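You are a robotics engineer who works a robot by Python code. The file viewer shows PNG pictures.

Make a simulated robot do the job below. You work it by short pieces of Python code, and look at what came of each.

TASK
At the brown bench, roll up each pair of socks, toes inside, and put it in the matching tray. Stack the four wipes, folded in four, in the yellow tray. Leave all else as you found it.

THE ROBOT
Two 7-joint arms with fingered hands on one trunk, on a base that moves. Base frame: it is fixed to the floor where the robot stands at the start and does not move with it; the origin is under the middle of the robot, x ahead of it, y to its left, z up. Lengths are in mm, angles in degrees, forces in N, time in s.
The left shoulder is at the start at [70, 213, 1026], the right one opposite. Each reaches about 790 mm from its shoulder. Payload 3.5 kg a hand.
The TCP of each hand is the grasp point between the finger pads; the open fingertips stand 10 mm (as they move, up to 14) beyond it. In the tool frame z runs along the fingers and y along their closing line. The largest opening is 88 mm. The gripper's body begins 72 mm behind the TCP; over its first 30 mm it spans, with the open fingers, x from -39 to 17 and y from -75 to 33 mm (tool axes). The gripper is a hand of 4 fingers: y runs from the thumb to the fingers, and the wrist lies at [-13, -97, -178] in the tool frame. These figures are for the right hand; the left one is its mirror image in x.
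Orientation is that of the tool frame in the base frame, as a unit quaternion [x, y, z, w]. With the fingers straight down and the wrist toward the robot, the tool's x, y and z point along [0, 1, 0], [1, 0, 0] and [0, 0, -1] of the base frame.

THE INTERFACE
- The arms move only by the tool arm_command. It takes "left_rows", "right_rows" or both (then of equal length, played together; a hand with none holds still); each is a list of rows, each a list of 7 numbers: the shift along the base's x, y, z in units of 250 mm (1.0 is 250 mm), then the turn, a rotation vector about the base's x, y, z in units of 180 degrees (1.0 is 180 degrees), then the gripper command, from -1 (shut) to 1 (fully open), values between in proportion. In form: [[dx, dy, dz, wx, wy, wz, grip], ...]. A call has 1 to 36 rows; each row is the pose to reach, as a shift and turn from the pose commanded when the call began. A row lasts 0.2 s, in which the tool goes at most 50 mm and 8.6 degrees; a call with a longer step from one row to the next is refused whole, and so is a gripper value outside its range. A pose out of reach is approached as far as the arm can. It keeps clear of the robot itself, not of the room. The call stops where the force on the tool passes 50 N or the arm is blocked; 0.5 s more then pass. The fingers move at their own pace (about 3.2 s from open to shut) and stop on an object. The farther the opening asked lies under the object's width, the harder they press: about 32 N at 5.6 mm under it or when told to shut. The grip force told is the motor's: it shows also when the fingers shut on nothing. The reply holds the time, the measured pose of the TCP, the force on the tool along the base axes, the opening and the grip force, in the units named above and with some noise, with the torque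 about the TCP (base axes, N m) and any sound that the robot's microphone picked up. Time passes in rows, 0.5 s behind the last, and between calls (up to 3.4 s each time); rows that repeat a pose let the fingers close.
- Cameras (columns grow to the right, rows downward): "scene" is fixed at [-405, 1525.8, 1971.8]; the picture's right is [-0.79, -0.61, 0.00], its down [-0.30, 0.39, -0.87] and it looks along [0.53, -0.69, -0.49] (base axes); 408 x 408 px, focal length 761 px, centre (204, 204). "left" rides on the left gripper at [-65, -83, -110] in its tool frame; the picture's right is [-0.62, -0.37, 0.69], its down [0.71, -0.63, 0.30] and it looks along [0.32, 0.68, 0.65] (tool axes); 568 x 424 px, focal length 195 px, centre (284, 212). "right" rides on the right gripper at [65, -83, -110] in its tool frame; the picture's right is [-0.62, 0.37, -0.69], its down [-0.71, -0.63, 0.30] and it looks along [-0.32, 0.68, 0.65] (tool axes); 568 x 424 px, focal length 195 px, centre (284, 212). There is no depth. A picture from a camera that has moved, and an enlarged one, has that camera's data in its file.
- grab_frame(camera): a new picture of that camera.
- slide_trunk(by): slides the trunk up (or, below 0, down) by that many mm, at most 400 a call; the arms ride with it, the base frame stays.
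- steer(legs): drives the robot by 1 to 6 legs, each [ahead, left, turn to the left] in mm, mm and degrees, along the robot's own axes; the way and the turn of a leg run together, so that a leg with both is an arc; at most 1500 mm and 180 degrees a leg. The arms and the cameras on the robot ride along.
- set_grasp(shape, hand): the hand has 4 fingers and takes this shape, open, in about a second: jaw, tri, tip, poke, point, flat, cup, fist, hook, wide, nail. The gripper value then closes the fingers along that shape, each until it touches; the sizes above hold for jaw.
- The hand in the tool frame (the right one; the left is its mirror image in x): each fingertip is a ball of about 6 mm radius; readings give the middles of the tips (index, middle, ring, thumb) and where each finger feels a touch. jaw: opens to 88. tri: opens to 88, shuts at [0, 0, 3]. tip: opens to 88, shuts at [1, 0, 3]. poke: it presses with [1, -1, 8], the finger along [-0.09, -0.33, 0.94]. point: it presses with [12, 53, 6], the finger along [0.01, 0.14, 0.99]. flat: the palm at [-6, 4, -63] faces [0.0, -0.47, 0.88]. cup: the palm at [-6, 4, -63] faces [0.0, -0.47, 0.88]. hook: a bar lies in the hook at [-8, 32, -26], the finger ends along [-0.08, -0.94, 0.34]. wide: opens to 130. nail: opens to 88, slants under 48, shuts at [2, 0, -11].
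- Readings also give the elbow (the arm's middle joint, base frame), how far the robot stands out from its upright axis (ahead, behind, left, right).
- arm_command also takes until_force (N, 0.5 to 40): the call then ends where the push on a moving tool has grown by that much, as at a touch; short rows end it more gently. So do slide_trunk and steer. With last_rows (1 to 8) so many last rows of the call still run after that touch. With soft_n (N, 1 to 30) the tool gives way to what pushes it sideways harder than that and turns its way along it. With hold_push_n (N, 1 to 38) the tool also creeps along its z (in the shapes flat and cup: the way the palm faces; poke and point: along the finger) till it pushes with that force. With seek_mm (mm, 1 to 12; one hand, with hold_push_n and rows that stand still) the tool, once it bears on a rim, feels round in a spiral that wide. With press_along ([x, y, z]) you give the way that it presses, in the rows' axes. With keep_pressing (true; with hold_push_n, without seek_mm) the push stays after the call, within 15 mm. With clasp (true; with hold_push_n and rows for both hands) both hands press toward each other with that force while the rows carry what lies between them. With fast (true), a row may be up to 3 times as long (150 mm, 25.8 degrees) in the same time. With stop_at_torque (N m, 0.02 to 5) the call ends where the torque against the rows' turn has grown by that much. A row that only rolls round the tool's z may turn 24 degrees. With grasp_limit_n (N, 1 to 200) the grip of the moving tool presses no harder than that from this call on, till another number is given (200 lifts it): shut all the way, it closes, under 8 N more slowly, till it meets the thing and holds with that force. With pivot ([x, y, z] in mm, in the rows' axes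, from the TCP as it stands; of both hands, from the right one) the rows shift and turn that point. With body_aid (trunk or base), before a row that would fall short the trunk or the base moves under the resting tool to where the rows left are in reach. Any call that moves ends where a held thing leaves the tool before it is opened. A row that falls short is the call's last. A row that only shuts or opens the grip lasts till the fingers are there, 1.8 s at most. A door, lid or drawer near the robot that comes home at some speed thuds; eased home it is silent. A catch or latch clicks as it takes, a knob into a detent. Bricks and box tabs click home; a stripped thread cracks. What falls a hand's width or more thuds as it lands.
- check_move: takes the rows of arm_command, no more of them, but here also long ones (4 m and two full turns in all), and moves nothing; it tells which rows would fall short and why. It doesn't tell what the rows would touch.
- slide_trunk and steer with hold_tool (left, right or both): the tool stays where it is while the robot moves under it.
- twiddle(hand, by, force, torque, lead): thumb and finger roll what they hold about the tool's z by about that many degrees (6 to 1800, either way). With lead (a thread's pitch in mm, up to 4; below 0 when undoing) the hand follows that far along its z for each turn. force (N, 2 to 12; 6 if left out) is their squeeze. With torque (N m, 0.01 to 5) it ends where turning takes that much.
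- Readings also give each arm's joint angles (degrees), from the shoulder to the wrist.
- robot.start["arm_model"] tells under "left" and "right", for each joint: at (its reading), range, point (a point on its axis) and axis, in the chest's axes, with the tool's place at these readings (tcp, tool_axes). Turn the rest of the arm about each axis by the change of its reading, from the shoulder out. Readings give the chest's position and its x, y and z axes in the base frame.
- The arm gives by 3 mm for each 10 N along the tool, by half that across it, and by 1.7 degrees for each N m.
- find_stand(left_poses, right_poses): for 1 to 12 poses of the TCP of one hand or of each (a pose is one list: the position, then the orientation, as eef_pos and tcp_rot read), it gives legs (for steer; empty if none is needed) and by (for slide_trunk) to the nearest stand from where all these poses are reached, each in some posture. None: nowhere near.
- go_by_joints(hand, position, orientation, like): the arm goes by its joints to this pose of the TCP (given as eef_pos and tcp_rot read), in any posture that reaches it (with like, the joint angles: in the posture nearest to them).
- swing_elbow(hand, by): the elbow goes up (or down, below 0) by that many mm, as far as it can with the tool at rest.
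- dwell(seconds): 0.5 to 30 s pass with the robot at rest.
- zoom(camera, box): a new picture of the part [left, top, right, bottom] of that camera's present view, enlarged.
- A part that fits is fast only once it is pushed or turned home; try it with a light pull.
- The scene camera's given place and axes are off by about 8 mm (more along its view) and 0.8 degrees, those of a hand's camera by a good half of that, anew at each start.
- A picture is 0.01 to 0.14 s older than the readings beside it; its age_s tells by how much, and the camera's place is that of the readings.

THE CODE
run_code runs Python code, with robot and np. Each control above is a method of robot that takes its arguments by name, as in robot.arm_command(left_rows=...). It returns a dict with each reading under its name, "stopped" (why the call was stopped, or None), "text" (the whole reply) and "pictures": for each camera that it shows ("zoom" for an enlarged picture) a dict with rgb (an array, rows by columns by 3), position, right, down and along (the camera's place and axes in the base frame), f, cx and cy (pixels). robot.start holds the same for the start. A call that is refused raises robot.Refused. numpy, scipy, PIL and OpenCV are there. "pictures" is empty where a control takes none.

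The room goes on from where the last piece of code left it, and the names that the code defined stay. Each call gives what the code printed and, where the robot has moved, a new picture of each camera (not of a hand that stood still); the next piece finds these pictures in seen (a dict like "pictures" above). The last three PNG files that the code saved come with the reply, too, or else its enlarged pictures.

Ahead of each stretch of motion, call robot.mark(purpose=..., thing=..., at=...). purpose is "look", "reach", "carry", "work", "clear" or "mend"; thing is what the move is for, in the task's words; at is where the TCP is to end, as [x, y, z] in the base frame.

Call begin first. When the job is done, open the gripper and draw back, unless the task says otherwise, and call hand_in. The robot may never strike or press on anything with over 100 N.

Request:
begin()

```text
The code runs in /workdir/runs/start0.
time: 0.0
left_eef_pos: [468.3, 312.4, 1039.3]
left_tcp_rot: [0.708, 0.706, 0.004, -0.002]
left_contact_force: [0.0, 0.0, 0.0]
left_wrist_torque: [0.0, 0.0, 0.0]
left_width: 87.7
left_gripper_force: 0.0
left_shape: jaw
left_fingertips: [[-5.4, 48.9, 2.4], [8.9, 50.0, 3.3], [22.4, 50.0, -0.2], [0.8, -50.2, 0.9]]
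left_joint angles: [161.2, -18.0, -52.7, 110.6, -55.0, -21.6, 0.9]
left_elbow: [179.0, 144.2, 1293.1]
right_eef_pos: [542.5, -145.5, 1062.1]
right_tcp_rot: [0.71, 0.705, -0.004, -0.001]
right_contact_force: [0.0, 0.0, 0.0]
right_wrist_torque: [0.0, 0.0, 0.0]
right_width: 87.7
right_gripper_force: 0.0
right_shape: jaw
right_fingertips: [[4.8, 49.2, 1.4], [-8.8, 50.1, 3.2], [-23.1, 50.0, 0.1], [0.7, -49.8, 1.4]]
right_joint angles: [152.1, 20.9, 51.0, 90.6, 60.8, -23.1, -22.3]
right_elbow: [219.0, -296.9, 1268.0]
trunk travel left (down, up): [-589.0, 251.0]
robot x, y, heading: [-1.5, 2.9, 0.0]
stands out: [610.0, 260.0, 370.0, 370.0]
chest position: [2.7, 0.0, 1026.1]
chest axes: [[1.0, 0.0, -0.0027], [0.0, 1.0, 0.0], [0.0027, 0.0, 1.0]]
at 0 s; pictures: scene, right, left
```

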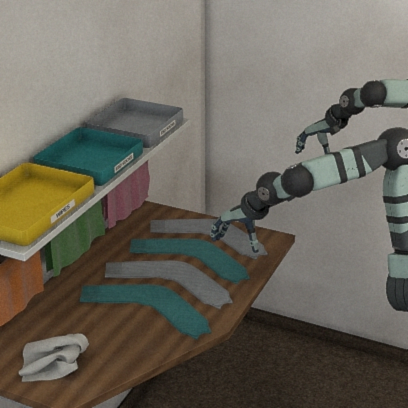

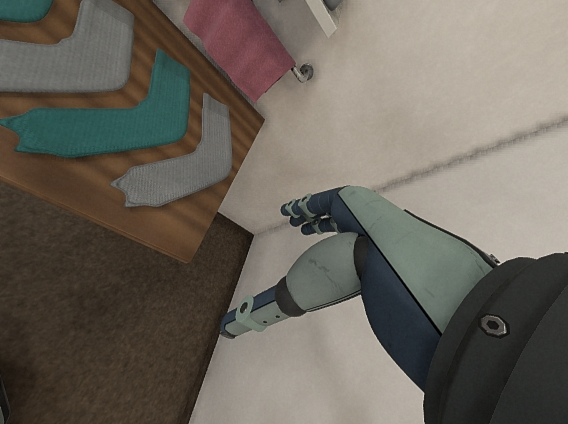

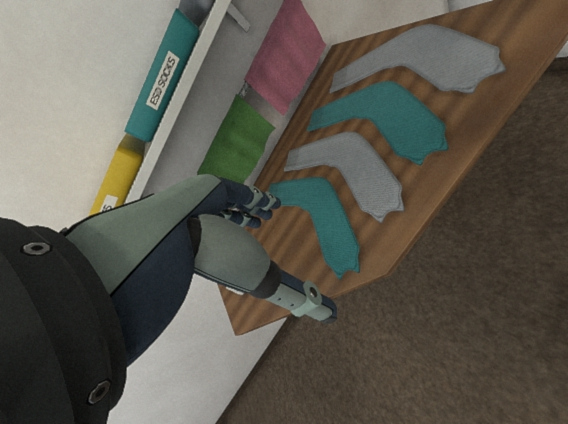

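```python
from PIL import Image
import os, json
print(robot.start.keys())
for k,v in robot.start['pictures'].items():
    print(k,{a:(b if a!='rgb' else b.shape) for a,b in v.items()})
print(robot.start['arm_model'])
def save(p,name,s=1):
    im=Image.fromarray(p['rgb'])
    if s!=1: im=im.resize((int(im.width*s),int(im.height*s)),Image.LANCZOS)
    im.save(name)
z=robot.zoom(camera='scene',box=[0,80,200,280]); print(z['text']); p=z['pictures']['zoom']; print(p['rgb'].shape); save(p,'a.png',2)
z=robot.zoom(camera='scene',box=[0,208,200,408]); p=z['pictures']['zoom'];save(p,'b.png',2)
z=robot.zoom(camera='scene',box=[100,170,300,370]); p=z['pictures']['zoom'];save(p,'c.png',2)
```

```text
dict_keys(['stopped', 'text', 'time', 'left_eef_pos', 'left_tcp_rot', 'left_contact_force', 'left_wrist_torque', 'left_width', 'left_gripper_force', 'left_shape', 'left_fingertips', 'left_joint angles', 'left_elbow', 'right_eef_pos', 'right_tcp_rot', 'right_contact_force', 'right_wrist_torque', 'right_width', 'right_gripper_force', 'right_shape', 'right_fingertips', 'right_joint angles', 'right_elbow', 'trunk travel left (down, up)', 'robot x, y, heading', 'stands out', 'chest position', 'chest axes', 'pictures', 'arm_model'])
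scene {'position': array([-405. , 1525.8, 1971.8]), 'right': array([-0.7933, -0.6088,  0.    ]), 'down': array([-0.2988,  0.3893, -0.8713]), 'along': array([ 0.5305, -0.6912, -0.4908]), 'f': 761.3, 'cx': 204.0, 'cy': 204.0, 'age_s': 0.038, 'rgb': (408, 408, 3)}
right {'position': array([ 459.5,  -80. , 1172.5]), 'right': array([ 0.3685, -0.6194,  0.6932]), 'down': array([-0.6366, -0.7116, -0.2974]), 'along': array([ 0.6774, -0.3316, -0.6565]), 'f': 194.7, 'cx': 284.0, 'cy': 212.0, 'age_s': 0.029, 'rgb': (424, 568, 3)}
left {'position': array([ 384.1,  247.7, 1148.1]), 'right': array([-0.367 , -0.6146, -0.6983]), 'down': array([-0.6268,  0.7181, -0.3025]), 'along': array([ 0.6873,  0.3266, -0.6488]), 'f': 194.7, 'cx': 284.0, 'cy': 212.0, 'age_s': 0.041, 'rgb': (424, 568, 3)}
{'left': {'at': [161.24, -17.97, -52.7, 110.62, -55.02, -21.57, 0.87], 'range': [[-66.0, 170.0], [-23.0, 147.0], [-147.0, 147.0], [2.0, 144.0], [-84.0, 84.0], [-115.0, 115.0], [-172.0, 172.0]], 'point': [[67.2, 145.4, 0.3], [67.2, 212.9, 0.3], [94.1, 185.5, 80.2], [175.6, 143.7, 267.5], [302.2, 324.1, 230.1], [364.2, 323.8, 193.0], [397.7, 324.0, 149.3]], 'axis': [[0.0, -1.0, 0.0], [-0.9478, 0.0, 0.319], [-0.3034, 0.3086, -0.9015], [-0.6943, 0.5764, 0.431], [0.5138, -0.0224, 0.8576], [-0.0149, -0.9997, -0.0172], [-0.6088, -0.0046, 0.7933]], 'slides': [False, False, False, False, False, False, False], 'tcp': [462.6, 312.3, 15.9], 'tool_axes': [[0.0029, 1.0, 0.008], [1.0, -0.003, 0.0088], [0.0088, 0.008, -0.9999]]}, 'right': {'at': [152.12, 20.94, 51.05, 90.62, 60.79, -23.14, -22.3], 'range': [[-66.0, 170.0], [-23.0, 147.0], [-147.0, 147.0], [2.0, 144.0], [-84.0, 84.0], [-115.0, 115.0], [-172.0, 172.0]], 'point': [[67.2, -145.4, 0.3], [67.2, -212.9, 0.3], [105.7, -244.6, 73.5], [215.3, -297.4, 242.9], [379.0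, -145.7, 254.6], [439.9, -157.0, 217.2], [472.9, -157.3, 173.2]], 'axis': [[0.0, -1.0, 0.0], [0.8852, 0.0, -0.4653], [0.4345, -0.3575, 0.8267], [-0.5838, 0.5871, 0.5608], [-0.4419, 0.3496, -0.8261], [-0.3095, -0.9238, -0.2253], [0.6005, -0.0062, -0.7996]], 'slides': [False, False, False, False, False, False, False], 'tcp': [536.5, -145.5, 39.2], 'tool_axes': [[0.0067, 1.0, -0.0027], [1.0, -0.0067, -0.0016], [-0.0016, -0.0027, -1.0]]}}
2.04 times; it has an f, cx and cy of its own
(408, 408, 3)
at 0 s; pictures: a.png, b.png, c.png
```

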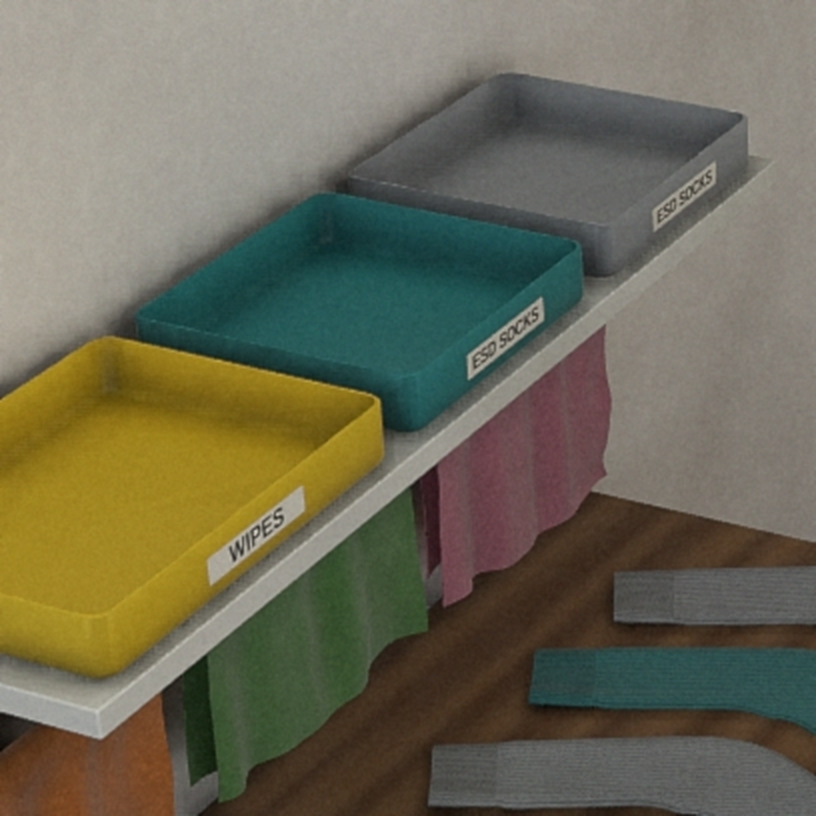

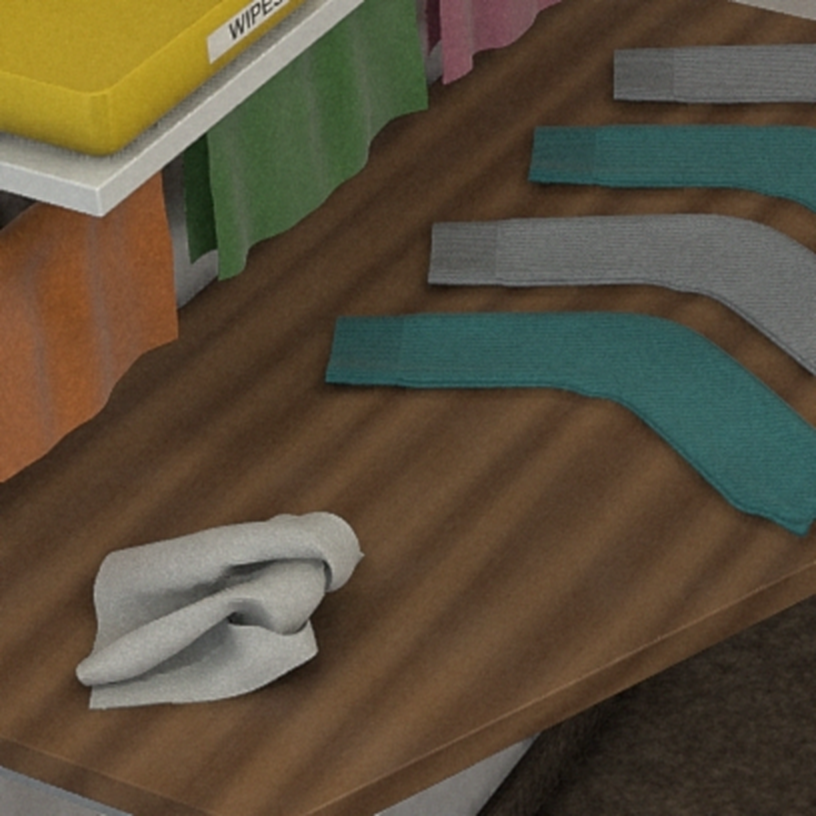

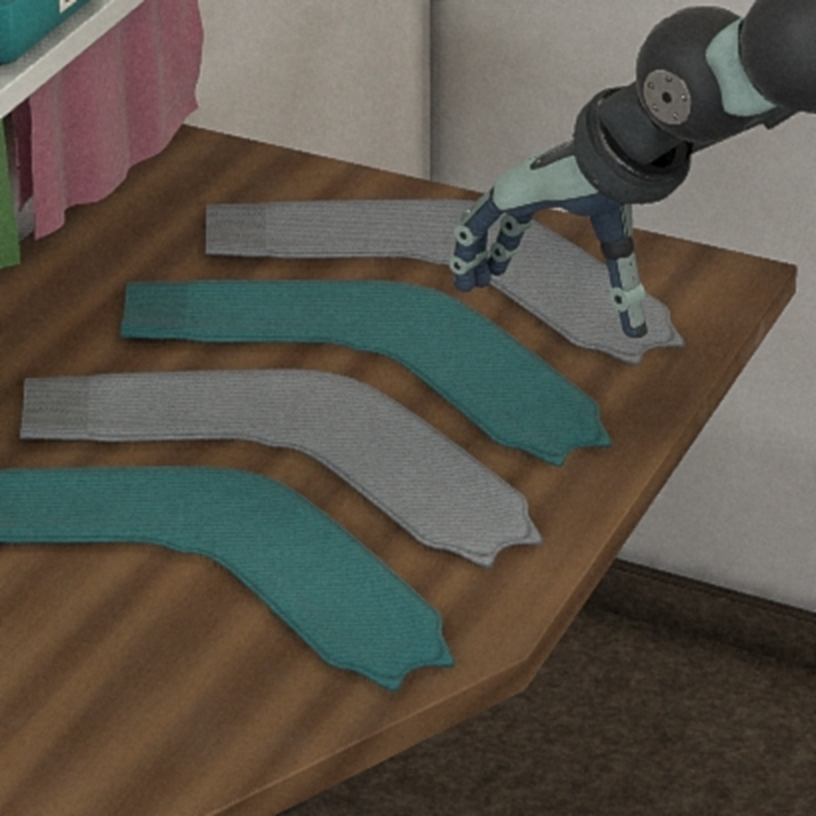

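```python
S0=robot.start['pictures']
z=robot.zoom(camera='left',box=[150,0,450,224]); zl=z['pictures']['zoom']; save(zl,'a.png',2); print(zl['rgb'].shape)
z=robot.zoom(camera='left',box=[180,130,480,354]); zl2=z['pictures']['zoom']; save(zl2,'b.png',2)
z=robot.zoom(camera='right',box=[0,0,360,270]); zr=z['pictures']['zoom']; save(zr,'c.png',2)
```

```text
(424, 568, 3)
at 0 s; pictures: a.png, b.png, c.png
```

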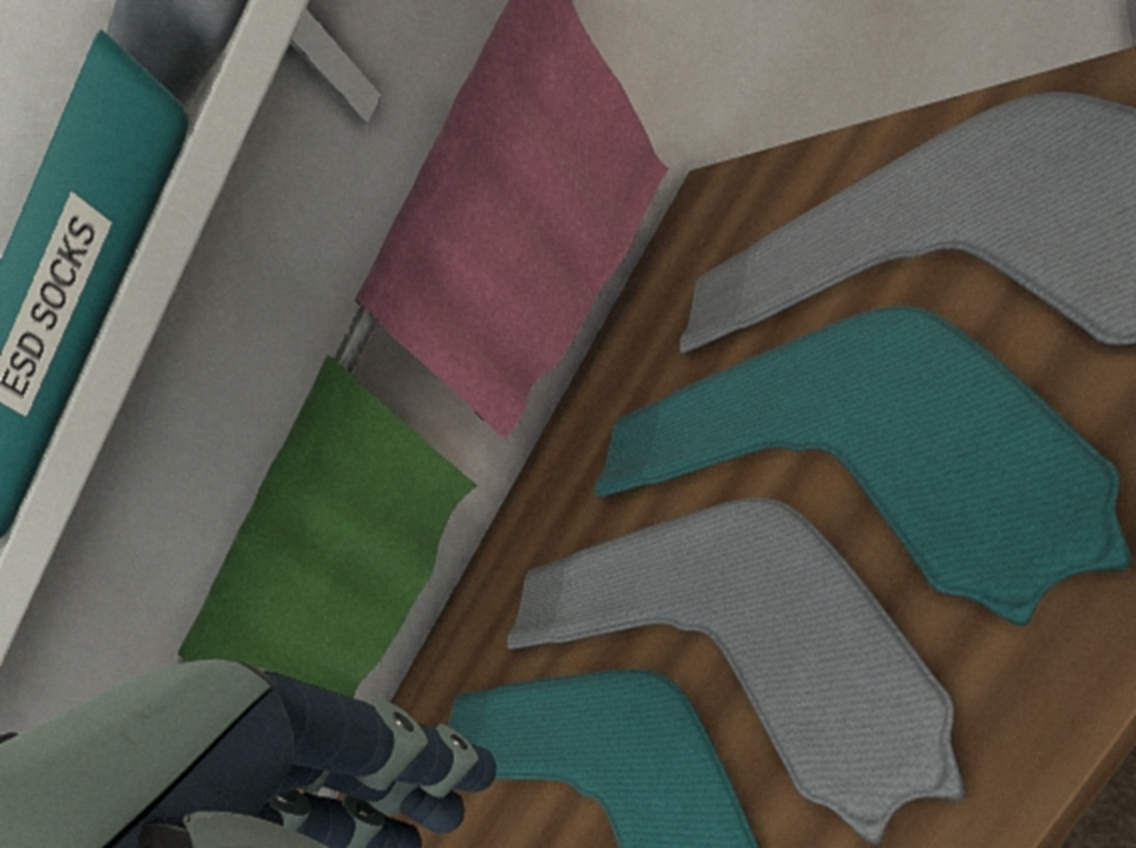

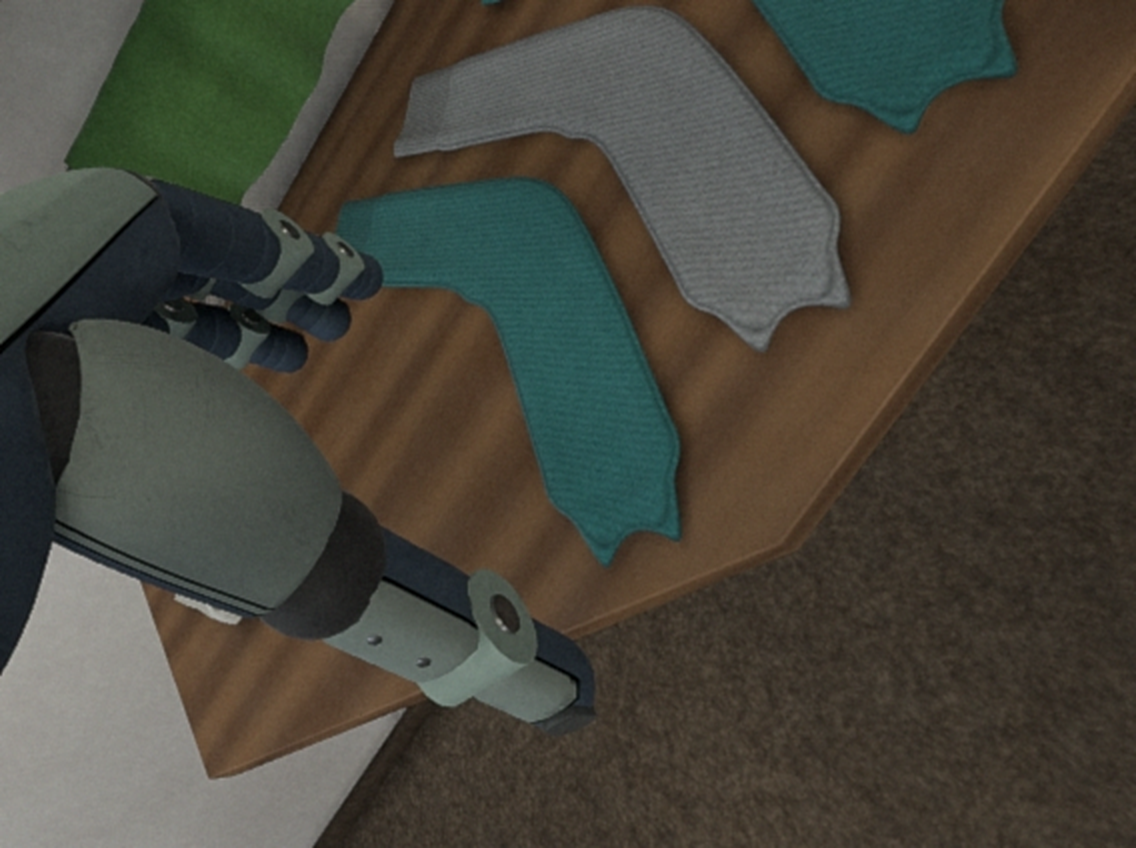

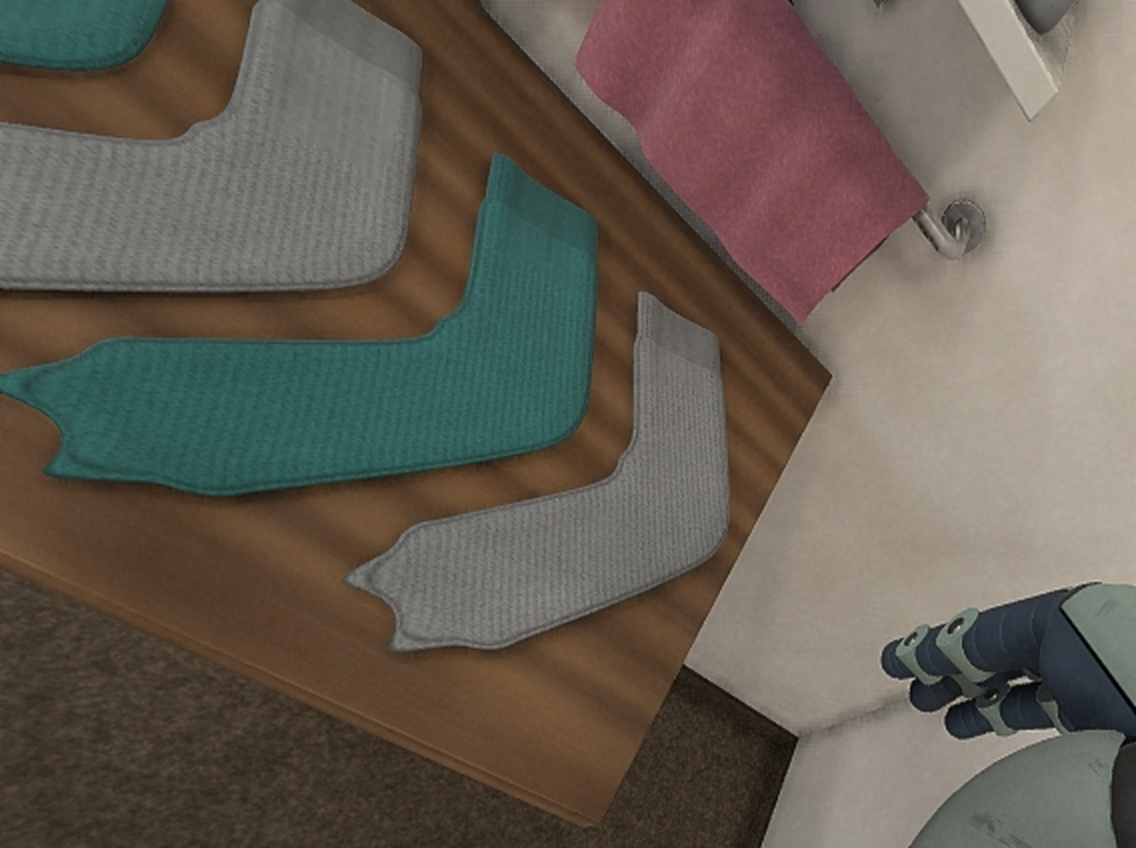

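```python
def ray(p,u,v):
    d=p['along']+p['right']*(u-p['cx'])/p['f']+p['down']*(v-p['cy'])/p['f']
    return np.array(p['position'],float),d/np.linalg.norm(d)
def tri(*obs):
    A=np.zeros((3,3));b=np.zeros(3);rs=[]
    for p,u,v in obs:
        o,d=ray(p,u,v);M=np.eye(3)-np.outer(d,d);A+=M;b+=M@o;rs.append((o,M))
    x=np.linalg.solve(A,b)
    return x.round(1),[round(float(np.linalg.norm(M@(x-o))),1) for o,M in rs]
def onz(p,u,v,z):
    o,d=ray(p,u,v);return (o+d*(z-o[2])/d[2]).round(1)
def proj(p,X):
    X=np.asarray(X,float)-p['position']
    M=np.linalg.inv(np.array([p['right'],p['down'],p['along']]).T)
    c=X@M.T
    return np.stack([p['cx']+p['f']*c[...,0]/c[...,2],p['cy']+p['f']*c[...,1]/c[...,2]],-1)
sc=S0['scene']
def SC(u,v,box=(100,170),k=4.08): return (sc,box[0]+u/k,box[1]+v/k)
def ZL(u,v): return (zl,u/2,v/2)
def ZL2(u,v): return (zl2,u/2,v/2)
def ZR(u,v): return (zr,u/2,v/2)
print('table FR corner',tri(SC(796,265),ZR(598,824)))
print('table back right corner',tri(ZL(689,171),ZR(832,376)))
print('gray far toe a',tri(SC(683,344),ZR(392,651)))
print('gray far toe b',tri(SC(638,362),ZR(345,579)))
print('gray far cuff a',tri(SC(206,205),ZR(718,335),ZL(696,280)))
print('gray far cuff b',tri(SC(206,254),ZR(641,291),ZL(681,351)))
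print('teal far toe a',tri(SC(611,443),ZR(45,473),ZL(1131,566)))
print('teal far toe b',tri(SC(560,464),ZL(1024,624)))
print('teal far cuff a',tri(SC(127,283),ZR(597,215),ZL(614,424)))
print('teal far cuff b',tri(SC(122,335),ZR(497,152),ZL(596,496)))
print('gray near toe a',tri(SC(542,541),ZL(963,796)))
print('gray near toe b',tri(SC(491,566),ZL(876,843)))
print('gray near cuff a',tri(SC(25,379),ZL(527,572),ZR(421,45)))
print('gray near cuff b',tri(SC(21,437),ZL(508,648)))
print('teal near toe a',tri(SC(453,663),ZL2(680,539)))
print('teal near toe b',tri(SC(396,689),ZL2(607,565)))
print('table bend',tri(SC(527,660),ZL2(783,541)))
print('pink bottom left',tri(SC(36,238),ZL(506,436),ZR(575,66)))
print('pink bottom right',tri(SC(199,108),ZL(668,168),ZR(801,323)))
print('pink top left',tri(ZL(357,301),ZL(357,301),SC(30,80)))
print('green bottom right',tri(SC(19,263),ZL(476,485)))
print('shelf right front corner',tri(SC(773,160,(0,80)),ZR(1058,90)))
```

```text
table FR corner (array([ 567.9, -164.4,  782.4]), [14.7, 14.7])
table back right corner (array([1099.7,  -33.4,  785.2]), [7.8, 7.8])
gray far toe a (array([570.8, -23.6, 786.8]), [12.8, 12.8])
gray far toe b (array([582.2,  15.7, 788.8]), [13.2, 13.2])
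gray far cuff a (array([945. ,  50.2, 803.7]), [13.9, 8.4, 16.1])
gray far cuff b (array([901.1, 100.9, 803.9]), [15.1, 7.5, 15.4])
teal far toe a (array([549. , 109.1, 788.1]), [19.9, 3.2, 16.9])
teal far toe b (array([556.3, 153. , 795.4]), [18.6, 18.6])
teal far cuff a (array([921. , 163.5, 801.5]), [14.2, 8.2, 14.6])
teal far cuff b (array([878.4, 214.9, 801.8]), [14.6, 6.8, 14.0])
gray near toe a (array([520.5, 223.1, 789.2]), [17.9, 17.9])
gray near toe b (array([530.2, 263.5, 790.7]), [18.0, 18.0])
gray near cuff a (array([895.7, 292.1, 798.3]), [13.3, 13.7, 6.3])
gray near cuff b (array([838.9, 348.8, 807.3]), [12.6, 12.6])
teal near toe a (array([492.1, 351.9, 787.2]), [16.4, 16.4])
teal near toe b (array([504.7, 390.7, 787.4]), [16.5, 16.5])
table bend (array([465.5, 316.1, 778.6]), [17.8, 17.8])
pink bottom left (array([941.3, 225. , 859.1]), [10.3, 12.4, 6.2])
pink bottom right (array([979.6,  13.2, 856.7]), [11.8, 15.0, 8.3])
pink top left (array([ 913.8,  235.1, 1006.6]), [8.3, 8.3, 16.7])
green bottom right (array([902.8, 273.6, 877.8]), [9.1, 9.1])
shelf right front corner (array([ 843.5,  -33. , 1121.3]), [1.3, 1.3])
at 0 s; pictures: none, as the robot has not moved
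```

```python
from scipy.spatial.transform import Rotation as Rot
from PIL import ImageDraw
def tips(r,h):
    R=Rot.from_quat(r[h+'_tcp_rot']).as_matrix()
    return np.array(r[h+'_eef_pos'])+np.array(r[h+'_fingertips'])@R.T
r0=robot.start
def zz(cam,box,name,s=2,pts=None,grid=False):
    p=robot.zoom(camera=cam,box=list(box))['pictures']['zoom']
    im=Image.fromarray(p['rgb']).resize((p['rgb'].shape[1]*s,p['rgb'].shape[0]*s),Image.LANCZOS)
    d=ImageDraw.Draw(im)
    if pts is not None:
        for q in proj(p,pts)*s: d.ellipse([q[0]-3,q[1]-3,q[0]+3,q[1]+3],outline='red')
    im.save(name); return p
zs1=zz('scene',[200,190,272,262],'a.png',pts=tips(r0,'left'))
zs2=zz('scene',[285,95,357,167],'b.png',pts=tips(r0,'right'))
print(proj(zs1,tips(r0,'left'))*2,proj(zs2,tips(r0,'right'))*2)
zs3=zz('scene',[0,140,120,260],'c.png')
```

```text
[[ 96.38220388 468.75798782]
 [ 50.06368343 498.89976913]
 [ 10.01384238 511.19762032]
 [469.89358208 633.52467254]] [[ -9.01110294 616.46405289]
 [ 17.35406534 603.36479616]
 [ 49.29660245 572.57777204]
 [347.94838398 716.20986483]]
at 0 s; pictures: a.png, b.png, c.png
```

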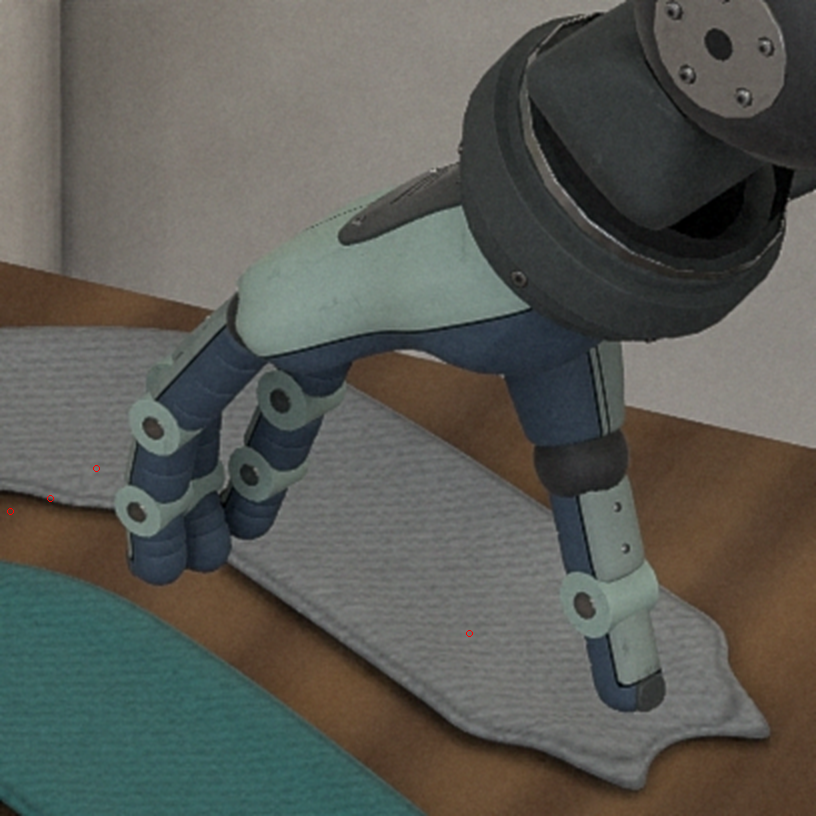

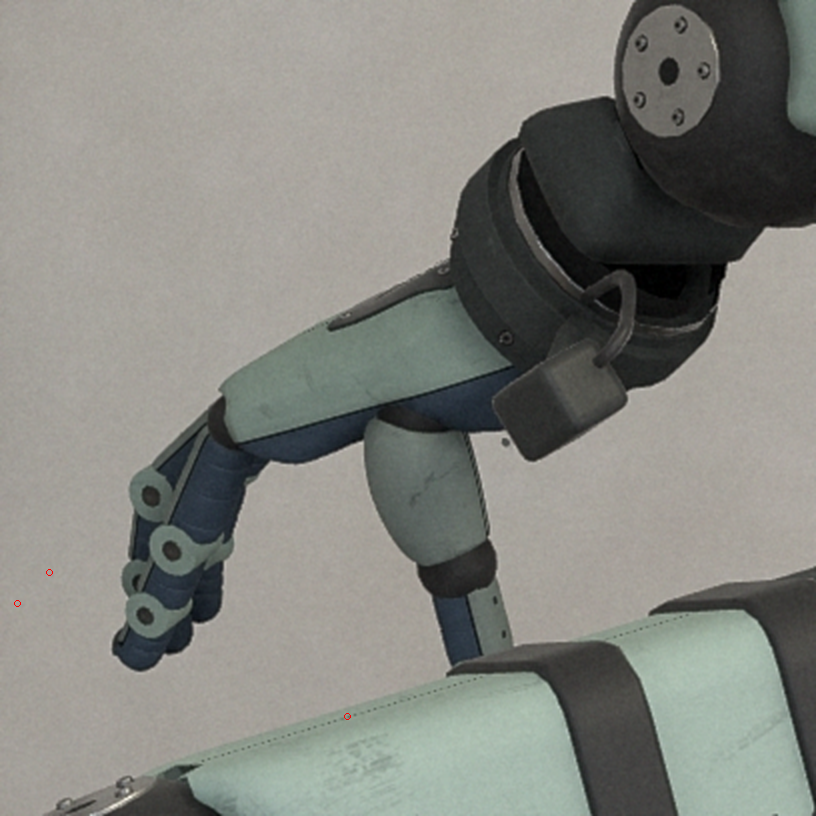

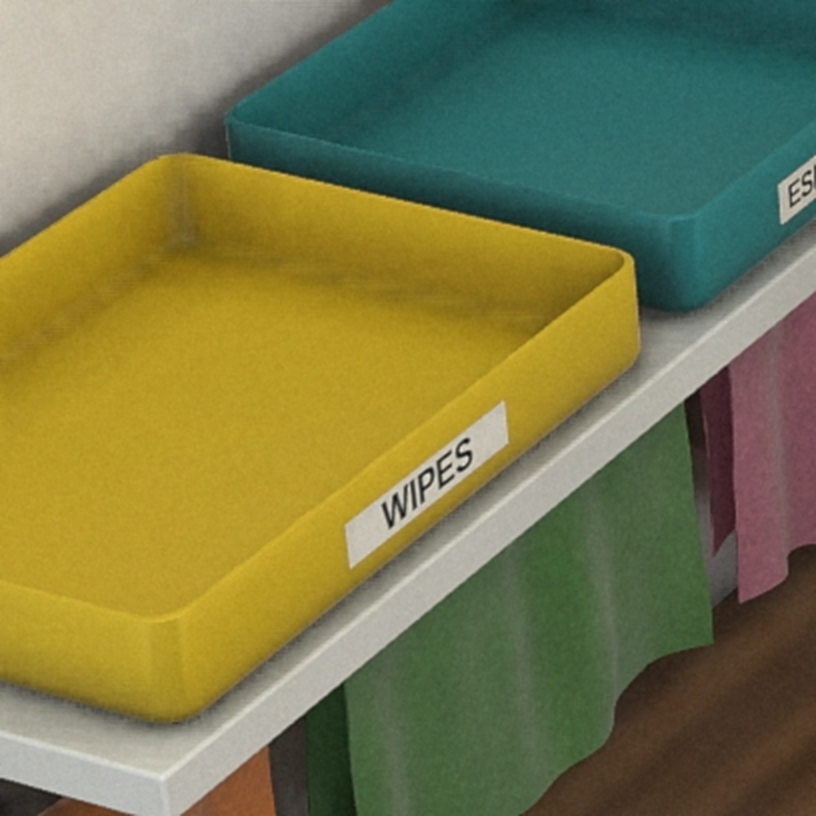

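```python
zlf=zz('left',[225,165,365,335],'a.png',pts=tips(r0,'left'))
zrf=zz('right',[205,175,345,345],'b.png',pts=tips(r0,'right'))
print(zlf['rgb'].shape,proj(zlf,tips(r0,'left'))*2,proj(zrf,tips(r0,'right'))*2)
```

```text
(424, 568, 3) [[472.59055281 195.57094013]
 [429.29324635 247.13677487]
 [375.20747572 290.54323025]
 [712.8547993  728.50690662]] [[659.37790323 145.62908383]
 [696.31938687 196.58210009]
 [750.66286262 243.60520587]
 [404.56733501 664.81568368]]
at 0 s; pictures: a.png, b.png
```

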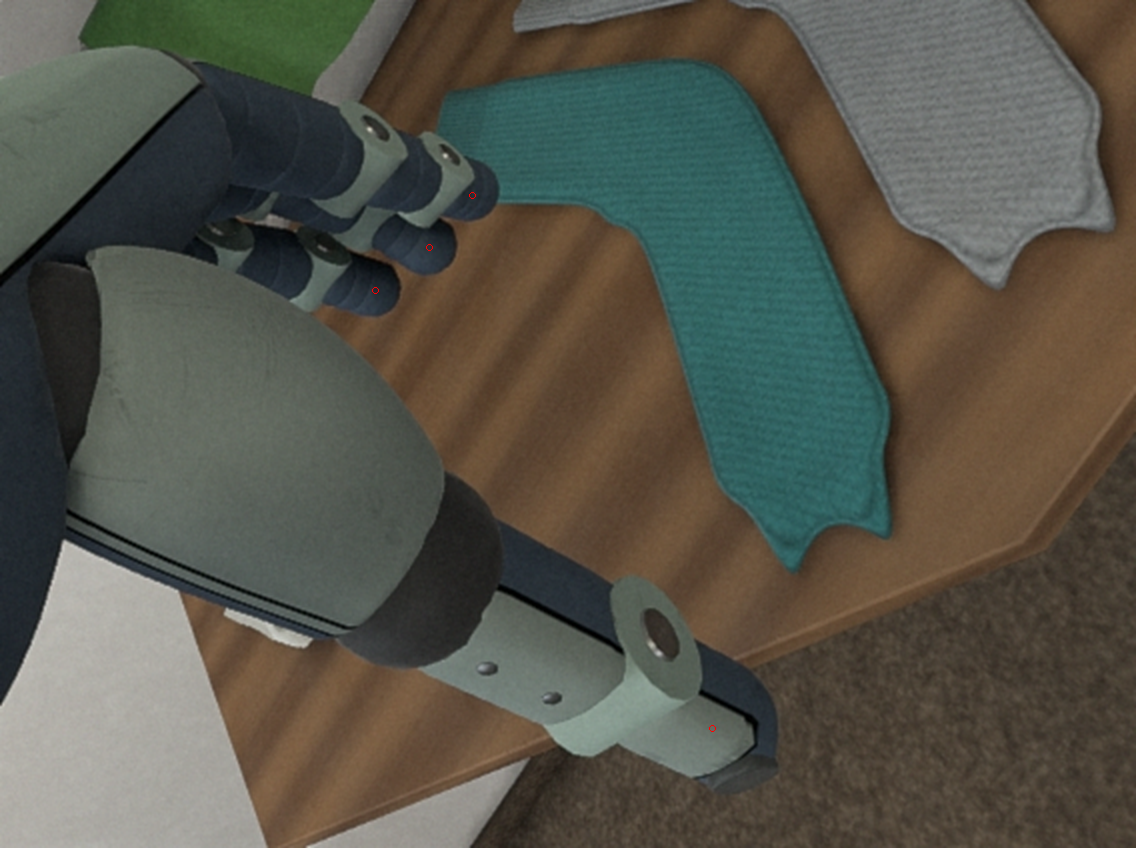

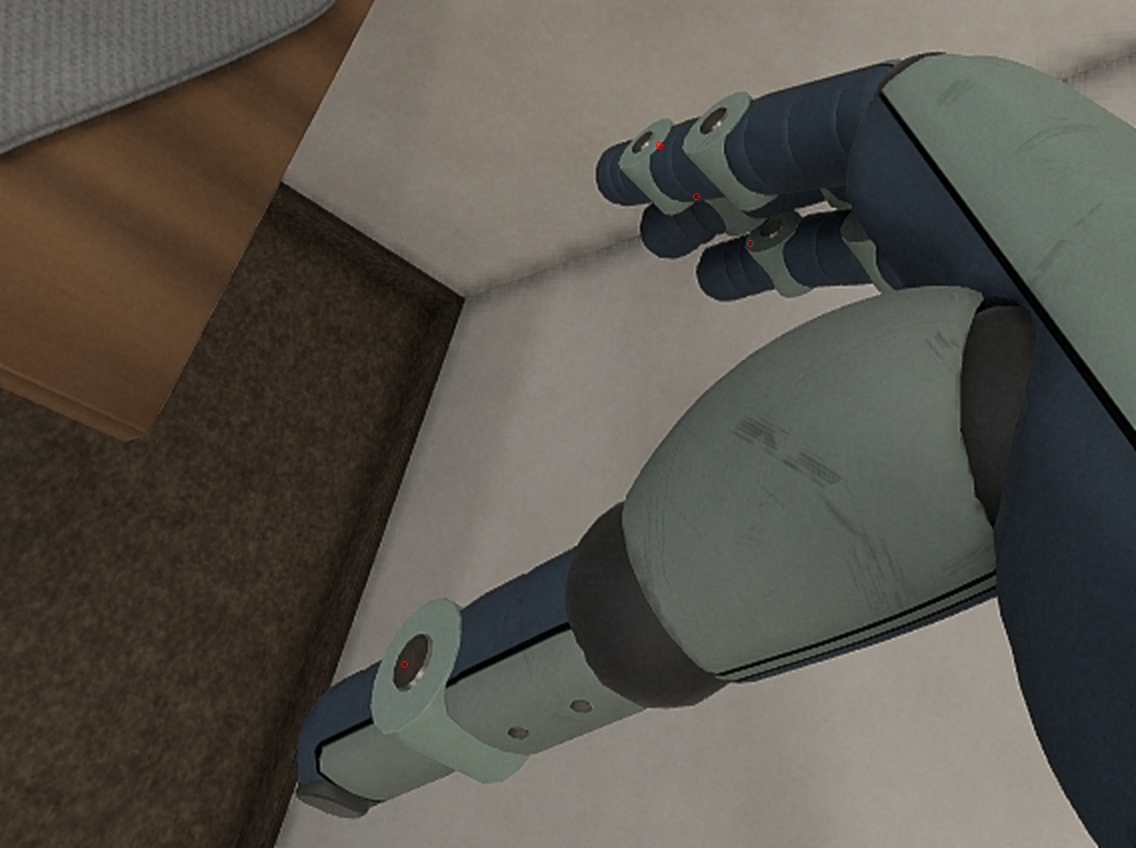

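```python
from scipy.optimize import least_squares
CAL={'scene':np.zeros(6),'left':np.zeros(6),'right':np.zeros(6)}
def cal(p,cam,c=None):
    c=CAL[cam] if c is None else c
    M=np.array([p['right'],p['down'],p['along']]).T
    U,_,Vt=np.linalg.svd(M);M=U@Vt
    M2=M@Rot.from_rotvec(np.radians(c[3:])).as_matrix()
    q=dict(p);q['position']=np.array(p['position'])+M@c[:3];q['right'],q['down'],q['along']=M2.T
    return q
OBS=[];KNOWN={};PLANE={}
def ob(name,cam,o,sig=1.0):  # sig in native px
    OBS.append((name,cam,o[0],o[1],o[2],sig))
T={'tFR':[('scene',SC(796,265)),('right',ZR(598,824))],
'tBR':[('left',ZL(689,171)),('right',ZR(832,376))],
'g2ta':[('scene',SC(683,344)),('right',ZR(392,651))],
'g2tb':[('scene',SC(638,362)),('right',ZR(345,579))],
'g2ca':[('scene',SC(206,205)),('right',ZR(718,335)),('left',ZL(696,280))],
'g2cb':[('scene',SC(206,254)),('right',ZR(641,291)),('left',ZL(681,351))],
't2ta':[('scene',SC(611,443)),('right',ZR(45,473)),('left',ZL(1131,566))],
't2tb':[('scene',SC(560,464)),('left',ZL(1024,624))],
't2ca':[('scene',SC(127,283)),('right',ZR(597,215)),('left',ZL(614,424))],
't2cb':[('scene',SC(122,335)),('right',ZR(497,152)),('left',ZL(596,496))],
'g1ta':[('scene',SC(542,541)),('left',ZL(963,796))],
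'g1tb':[('scene',SC(491,566)),('left',ZL(876,843))],
'g1ca':[('scene',SC(25,379)),('left',ZL(527,572)),('right',ZR(421,45))],
'g1cb':[('scene',SC(21,437)),('left',ZL(508,648))],
't1ta':[('scene',SC(453,663)),('left',ZL2(680,539))],
't1tb':[('scene',SC(396,689)),('left',ZL2(607,565))],
't1ca':[('scene',SC(336,317,(0,208))),('left',ZL2(341,203))],
'tbend':[('scene',SC(527,660)),('left',ZL2(783,541))],
'pinkBL':[('scene',SC(36,238)),('left',ZL(506,436)),('right',ZR(575,66))],
'pinkBR':[('scene',SC(199,108)),('left',ZL(668,168)),('right',ZR(801,323))],
'greenBR':[('scene',SC(19,263)),('left',ZL(476,485))],
'shelfFR':[('scene',SC(773,160,(0,80))),('right',ZR(1058,90))]}
for k,v in T.items():
    for cam,o in v: ob(k,cam,o,0.6)
    if k[0] in 'gt' and k[1] in '12': PLANE[k]=4
for k in ['tFR','tBR','tbend']: PLANE[k]=0
tl,tr=tips(r0,'left'),tips(r0,'right')
for i,(u,v) in enumerate([(247,516),(206,549),(160,561),(623,688)]): ob('L%d'%i,'scene',(zs1,u/2,v/2),0.5);KNOWN['L%d'%i]=(tl[i],3)
for i,(u,v) in enumerate([(140,650),(174,634),(203,604)]): ob('R%d'%i,'scene',(zs2,u/2,v/2),0.5);KNOWN['R%d'%i]=(tr[i],3)
for i,(u,v) in enumerate([(470,190),(430,247),(373,288),(730,735)]): ob('l%d'%i,'left',(zlf,u/2,v/2),0.7 if i<3 else 2);KNOWN['l%d'%i]=(tl[i],0.5)
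for i,(u,v) in enumerate([(626,175),(668,230),(725,273),(345,765)]): ob('r%d'%i,'right',(zrf,u/2,v/2),0.7 if i<3 else 2);KNOWN['r%d'%i]=(tr[i],0.5)
F0={'scene':761.3,'left':194.7,'right':194.7}
def BA(ztab=None):
    names=sorted({o[0] for o in OBS});ix={n:i for i,n in enumerate(names)}
    X0=[]
    for n in names:
        if n in KNOWN: X0.append(KNOWN[n][0])
        else: X0.append(tri(*[(cal(o[2],o[1]),o[3],o[4]) for o in OBS if o[0]==n])[0])
    cams=['scene','left','right']
    x0=np.r_[np.concatenate([CAL[c] for c in cams]),790,np.ravel(X0)]
    def res(x):
        C={c:x[6*i:6*i+6] for i,c in enumerate(cams)};zt=x[18];X=x[19:].reshape(-1,3);r=[]
        cache={}
        for n,cam,p,u,v,s in OBS:
            if id(p) not in cache: cache[id(p)]=cal(p,cam,C[cam])
            q=cache[id(p)]
            r+=list((proj(q,X[ix[n]])-[u,v])*F0[cam]/p['f']/s)
        for n,(P,s) in KNOWN.items():
            if n in ix: r+=list((X[ix[n]]-P)/s)
        for n,h in PLANE.items():
            if n in ix: r.append((X[ix[n]][2]-zt-h)/1.5)
        r+=list(C['scene']/[8,8,14,.8,.8,.8])+list(C['left']/[5,5,5,.5,.5,.5])+list(C['right']/[5,5,5,.5,.5,.5])
        if ztab: r.append((zt-ztab)/1.5)
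        return np.array(r)
    s=least_squares(res,x0,loss='soft_l1',f_scale=2)
    for i,c in enumerate(cams): CAL[c]=s.x[6*i:6*i+6]
    P={n:s.x[19:].reshape(-1,3)[ix[n]].round(1) for n in names}
    return P,s.x[18],s
P,zt,s=BA()
print({k:v.round(2) for k,v in CAL.items()},zt,np.sqrt(np.mean(s.fun**2)))
for k,v in P.items(): print(k,v)
```

```text
{'scene': array([-4.63, -9.57,  2.74, -0.04, -0.86, -0.27]), 'left': array([-2.54,  0.08,  2.22, -0.13,  0.8 ,  0.14]), 'right': array([ 5.7 , -6.59,  7.08, -0.21,  0.1 ,  0.25])} 779.5072500101292 0.3975881592638524
L0 [ 516.9  307.3 1036.2]
L1 [ 517.1  321.2 1035. ]
L2 [ 518.   335.3 1038.6]
L3 [ 417.4  313.9 1037. ]
R0 [ 592.8 -140.7 1060.8]
R1 [ 592.5 -155.3 1059.6]
R2 [ 592.8 -169.1 1062.6]
g1ca [930.1 298.2 783.1]
g1cb [881.  351.8 784.2]
g1ta [539.1 227.  783.5]
g1tb [549.6 268.  783.5]
g2ca [988.9  45.8 783.3]
g2cb [941.3  99.5 784.5]
g2ta [597.3 -19.7 782.9]
g2tb [609.7  20.4 783.5]
greenBR [955.6 271.3 853.9]
l0 [ 517.3  306.8 1037.2]
l1 [ 518.2  321.2 1036.1]
l2 [ 518.4  334.6 1039.9]
l3 [ 418.   313.3 1038.2]
pinkBL [980.1 229.3 844.3]
pinkBR [1028.2    6.   837.1]
r0 [ 591.7 -140.9 1060.3]
r1 [ 592.4 -154.8 1058.6]
r2 [ 592.5 -168.8 1061.8]
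r3 [ 492.5 -144.6 1061.1]
shelfFR [ 892.   -31.8 1116.7]
t1ca [901.5 416.8 783.6]
t1ta [508.1 358.5 783.6]
t1tb [521.  397.9 783.3]
t2ca [960.3 164.8 783.6]
t2cb [914.3 218.8 784.8]
t2ta [566.3 111.4 782.8]
t2tb [580.  152.1 783.5]
tBR [1110.5  -39.2  779.3]
tFR [ 594.6 -162.1  779.3]
tbend [480.4 322.5 778.8]
at 0 s; pictures: none, as the robot has not moved
```

```python
import cv2
TH=np.radians(13.3);O=np.array([594.6,-162.1,0.]);RB=Rot.from_euler('z',TH).as_matrix();ZT=780.
def W(a,b=None,z=None):
    v=np.array(a,float) if b is None else np.array([a,b,z],float)
    return O+v@RB.T
def B(X): return ((np.asarray(X,float)-O)@RB).round(1)
def ortho(p,a0,a1,b0,b1,z,s=1.0,grid=50,name=None):
    # picture: up = toward wall (+a), left = +b
    na,nb=int((a1-a0)*s),int((b1-b0)*s)
    A,Bb=np.meshgrid(a1-(np.arange(na)+.5)/s,b1-(np.arange(nb)+.5)/s,indexing='ij')
    X=W(np.stack([A,Bb,np.full_like(A,z)],-1))
    uv=proj(p,X).astype(np.float32)-0.5
    uv[((X-p['position'])@p['along'])<=0]=-10
    im=cv2.remap(p['rgb'],uv[...,0],uv[...,1],cv2.INTER_CUBIC)
    im=Image.fromarray(im)
    if grid:
        d=ImageDraw.Draw(im,'RGBA')
        for a in range(int(np.ceil(a0/grid))*grid,int(a1)+1,grid):
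            d.line([0,(a1-a)*s,nb,(a1-a)*s],fill=(255,255,255,60));d.text((2,(a1-a)*s),str(a),fill='yellow')
        for b in range(int(np.ceil(b0/grid))*grid,int(b1)+1,grid):
            d.line([(b1-b)*s,0,(b1-b)*s,na],fill=(255,255,255,60));d.text(((b1-b)*s+2,2),str(b),fill='yellow')
    if name: im.save(name)
    return im
def mosaic(cam,box,n=2):
    # stitched enlarged picture of box
    l,t,r,b=box
    return cal(robot.zoom(camera=cam,box=[l,t,r,b])['pictures']['zoom'],cam)
ps=mosaic('scene',[0,108,300,408])
ortho(ps,-50,600,-50,1200,783,1.0,name='a.png')
ortho(cal(S0['left'],'left'),-50,600,-50,1200,783,1.0,name='b.png')
for k in ['tBR','tbend','pinkBL','pinkBR','greenBR','shelfFR']: print(k,B(P[k]))
print('robot',B([0,0,0]))
```

```text
tBR [530.3   0.9 779.3]
tbend [3.000e-01 4.979e+02 7.788e+02]
pinkBL [465.2 292.2 844.3]
pinkBR [460.6  63.8 837.1]
greenBR [451.  338.7 853.9]
shelfFR [ 319.4   58.4 1116.7]
robot [-541.4  294.5    0. ]
at 0 s; pictures: a.png, b.png
```

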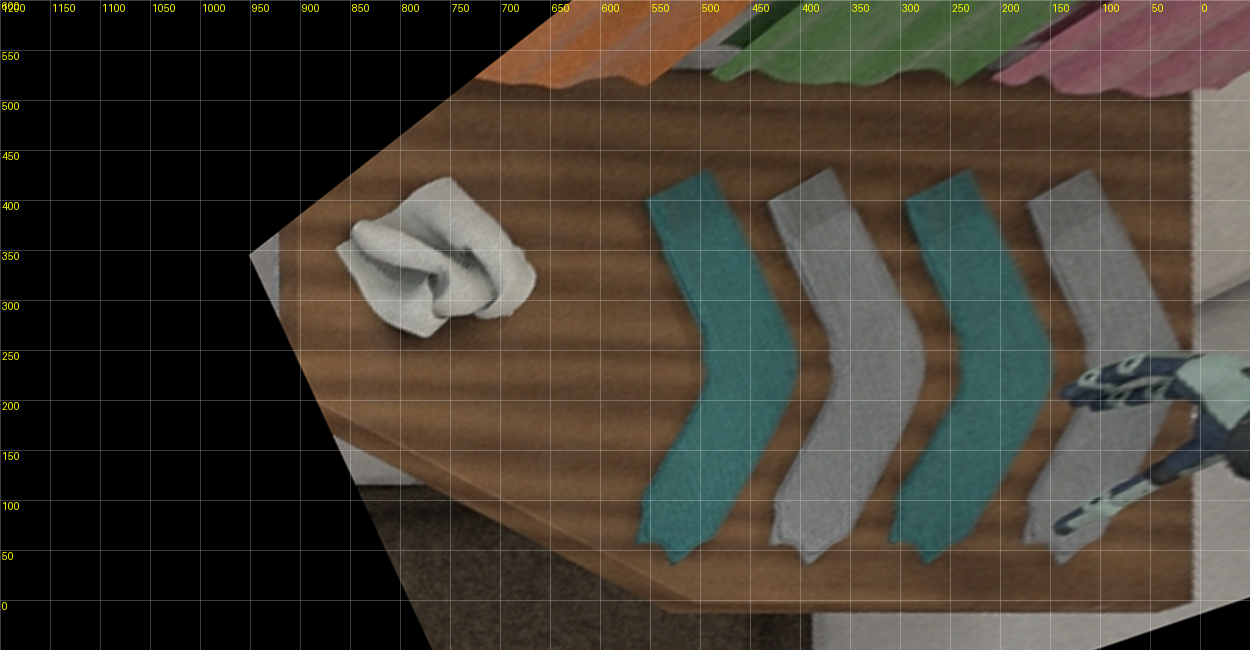

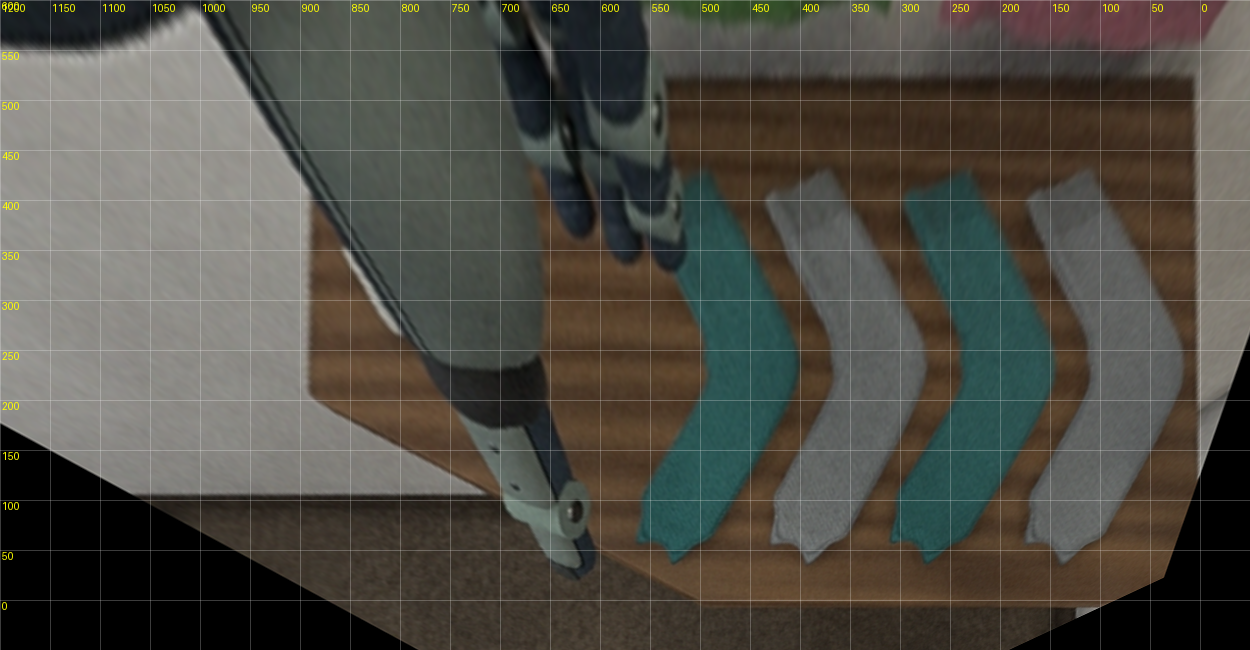

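```python
def C(o,cam): return (cal(o[0],cam),o[1],o[2])
def onB(o,axis,val):
    oo,d=ray(*o);ob_=(oo-O)@RB;db=d@RB
    return (ob_+db*(val-ob_[axis])/db[axis]).round(1)
print('rail mount on wall',onB(C(ZR(963,222),'right'),0,530))
print('pink TR',onB(C(ZR(929,203),'right'),1,62))
print('pink TL',onB(C(ZL(357,301),'left'),1,292))
print('green TR',onB(C(ZL(330,356),'left'),1,339))
print('green TL',onB(C(ZL(180,657),'left'),0,465))
print('green BL',onB(C(SC(222,279,(0,208)),'scene'),0,455))
print('green back BL',onB(C(SC(190,263,(0,208)),'scene'),0,485))
print('orange BR',onB(C(SC(178,336,(0,208)),'scene'),0,455))
print('shelf left front top',onB(C(SC(103,711,(0,80)),'scene'),0,319), onB(C(SC(103,738,(0,80)),'scene'),0,319))
print('shelf right front top',onB(C(SC(773,160,(0,80)),'scene'),0,319))
for n,pts in {'yellow':[(105,336),(378,395),(100,618)],'teal':[(325,193),(580,240),(415,375),(137,312)],'gray':[(510,73),(745,113),(607,224),(350,178)]}.items():
    for z in (1160,):
        print(n,z,[onB(C(SC(u,v,(0,80)),'scene'),2,z) for u,v in pts])
print('yellow bottom FL',onB(C(SC(100,676,(0,80)),'scene'),2,1117),'teal',onB(C(SC(412,431,(0,80)),'scene'),2,1117),'gray',onB(C(SC(606,275,(0,80)),'scene'),2,1117))
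print('bracket',onB(C(ZL(372,110),'left'),0,530))
# arm model
AM=robot.start['arm_model']
def fk(h,q,full=False):
    m=AM[h];R=np.eye(3);t=np.zeros(3);pts=[]
    for i in range(7):
        p=np.array(m['point'][i]);ax=np.array(m['axis'][i]);ax=ax/np.linalg.norm(ax)
        pts.append(R@p+t)
        Ri=Rot.from_rotvec(ax*np.radians(q[i]-m['at'][i])).as_matrix()
        t=R@(p-Ri@p)+t;R=R@Ri
    T0=np.array(m['tool_axes']).T
    U,_,Vt=np.linalg.svd(T0);T0=U@Vt
    out=(R@np.array(m['tcp'])+t,R@T0)
    return out+(np.array(pts),) if full else out
for h in ('left','right'):
    p,R,pts=fk(h,AM[h]['at'],True);print(h,p,np.linalg.norm(np.diff(pts,axis=0),axis=1).round(0), ((pts-p)@R).round(0)[4:])
print(robot.find_stand(left_poses=[list(W(70,530,790))+list((Rot.from_euler('z',TH)*Rot.from_quat([.7071,.7071,0,0])).as_quat())],right_poses=[list(W(400,140,790))+list((Rot.from_euler('z',TH)*Rot.from_quat([.7071,.7071,0,0])).as_quat())]))
```

```text
rail mount on wall [530.   16.5 980.4]
pink TR [ 370.9   62.  1018.9]
pink TL [461.8 292.  991.7]
green TR [ 424.3  339.  1001.5]
green TL [465.  566.7 988.4]
green BL [455.  575.9 860. ]
green back BL [485.  568.  858.6]
orange BR [455.  624.9 848.3]
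shelf left front top [ 319.   831.4 1116.7] [ 319.   834.2 1102.1]
shelf right front top [ 319.    58.7 1119. ]
yellow 1160 [array([ 521. ,  549.6, 1160. ]), array([ 332. ,  546.5, 1160. ]), array([ 327.6,  813.9, 1160. ])]
teal 1160 [array([ 518.6,  316.4, 1160. ]), array([ 330.9,  311.3, 1160. ]), array([ 326.1,  516. , 1160. ]), array([ 523.3,  514.6, 1160. ])]
gray 1160 [array([ 515.9,   81.8, 1160. ]), array([ 330.1,   78.9, 1160. ]), array([ 327.2,  282.6, 1160. ]), array([ 517.1,  288.7, 1160. ])]
yellow bottom FL [ 340.2  805.4 1117. ] teal [ 336.6  508.1 1117. ] gray [ 336.5  270.4 1117. ]
bracket [ 530.   170.9 1020.1]
left [462.6 312.3  15.9] [ 68.  89. 208. 224.  72.  55.] [[  13. -159. -216.]
 [  13.  -97. -178.]
 [  13.  -64. -134.]]
right [ 536.5 -145.5   39.2] [ 68.  89. 209. 223.  72.  55.] [[  -2. -158. -215.]
 [ -13.  -97. -178.]
 [ -13.  -64. -134.]]
{'stopped': None, 'text': 'legs: [[450.0, -75.0, 0.0]]\nby: 0.0', 'legs': [[450.0, -75.0, 0.0]], 'by': 0.0, 'pictures': {}}
at 0 s; pictures: scene
```

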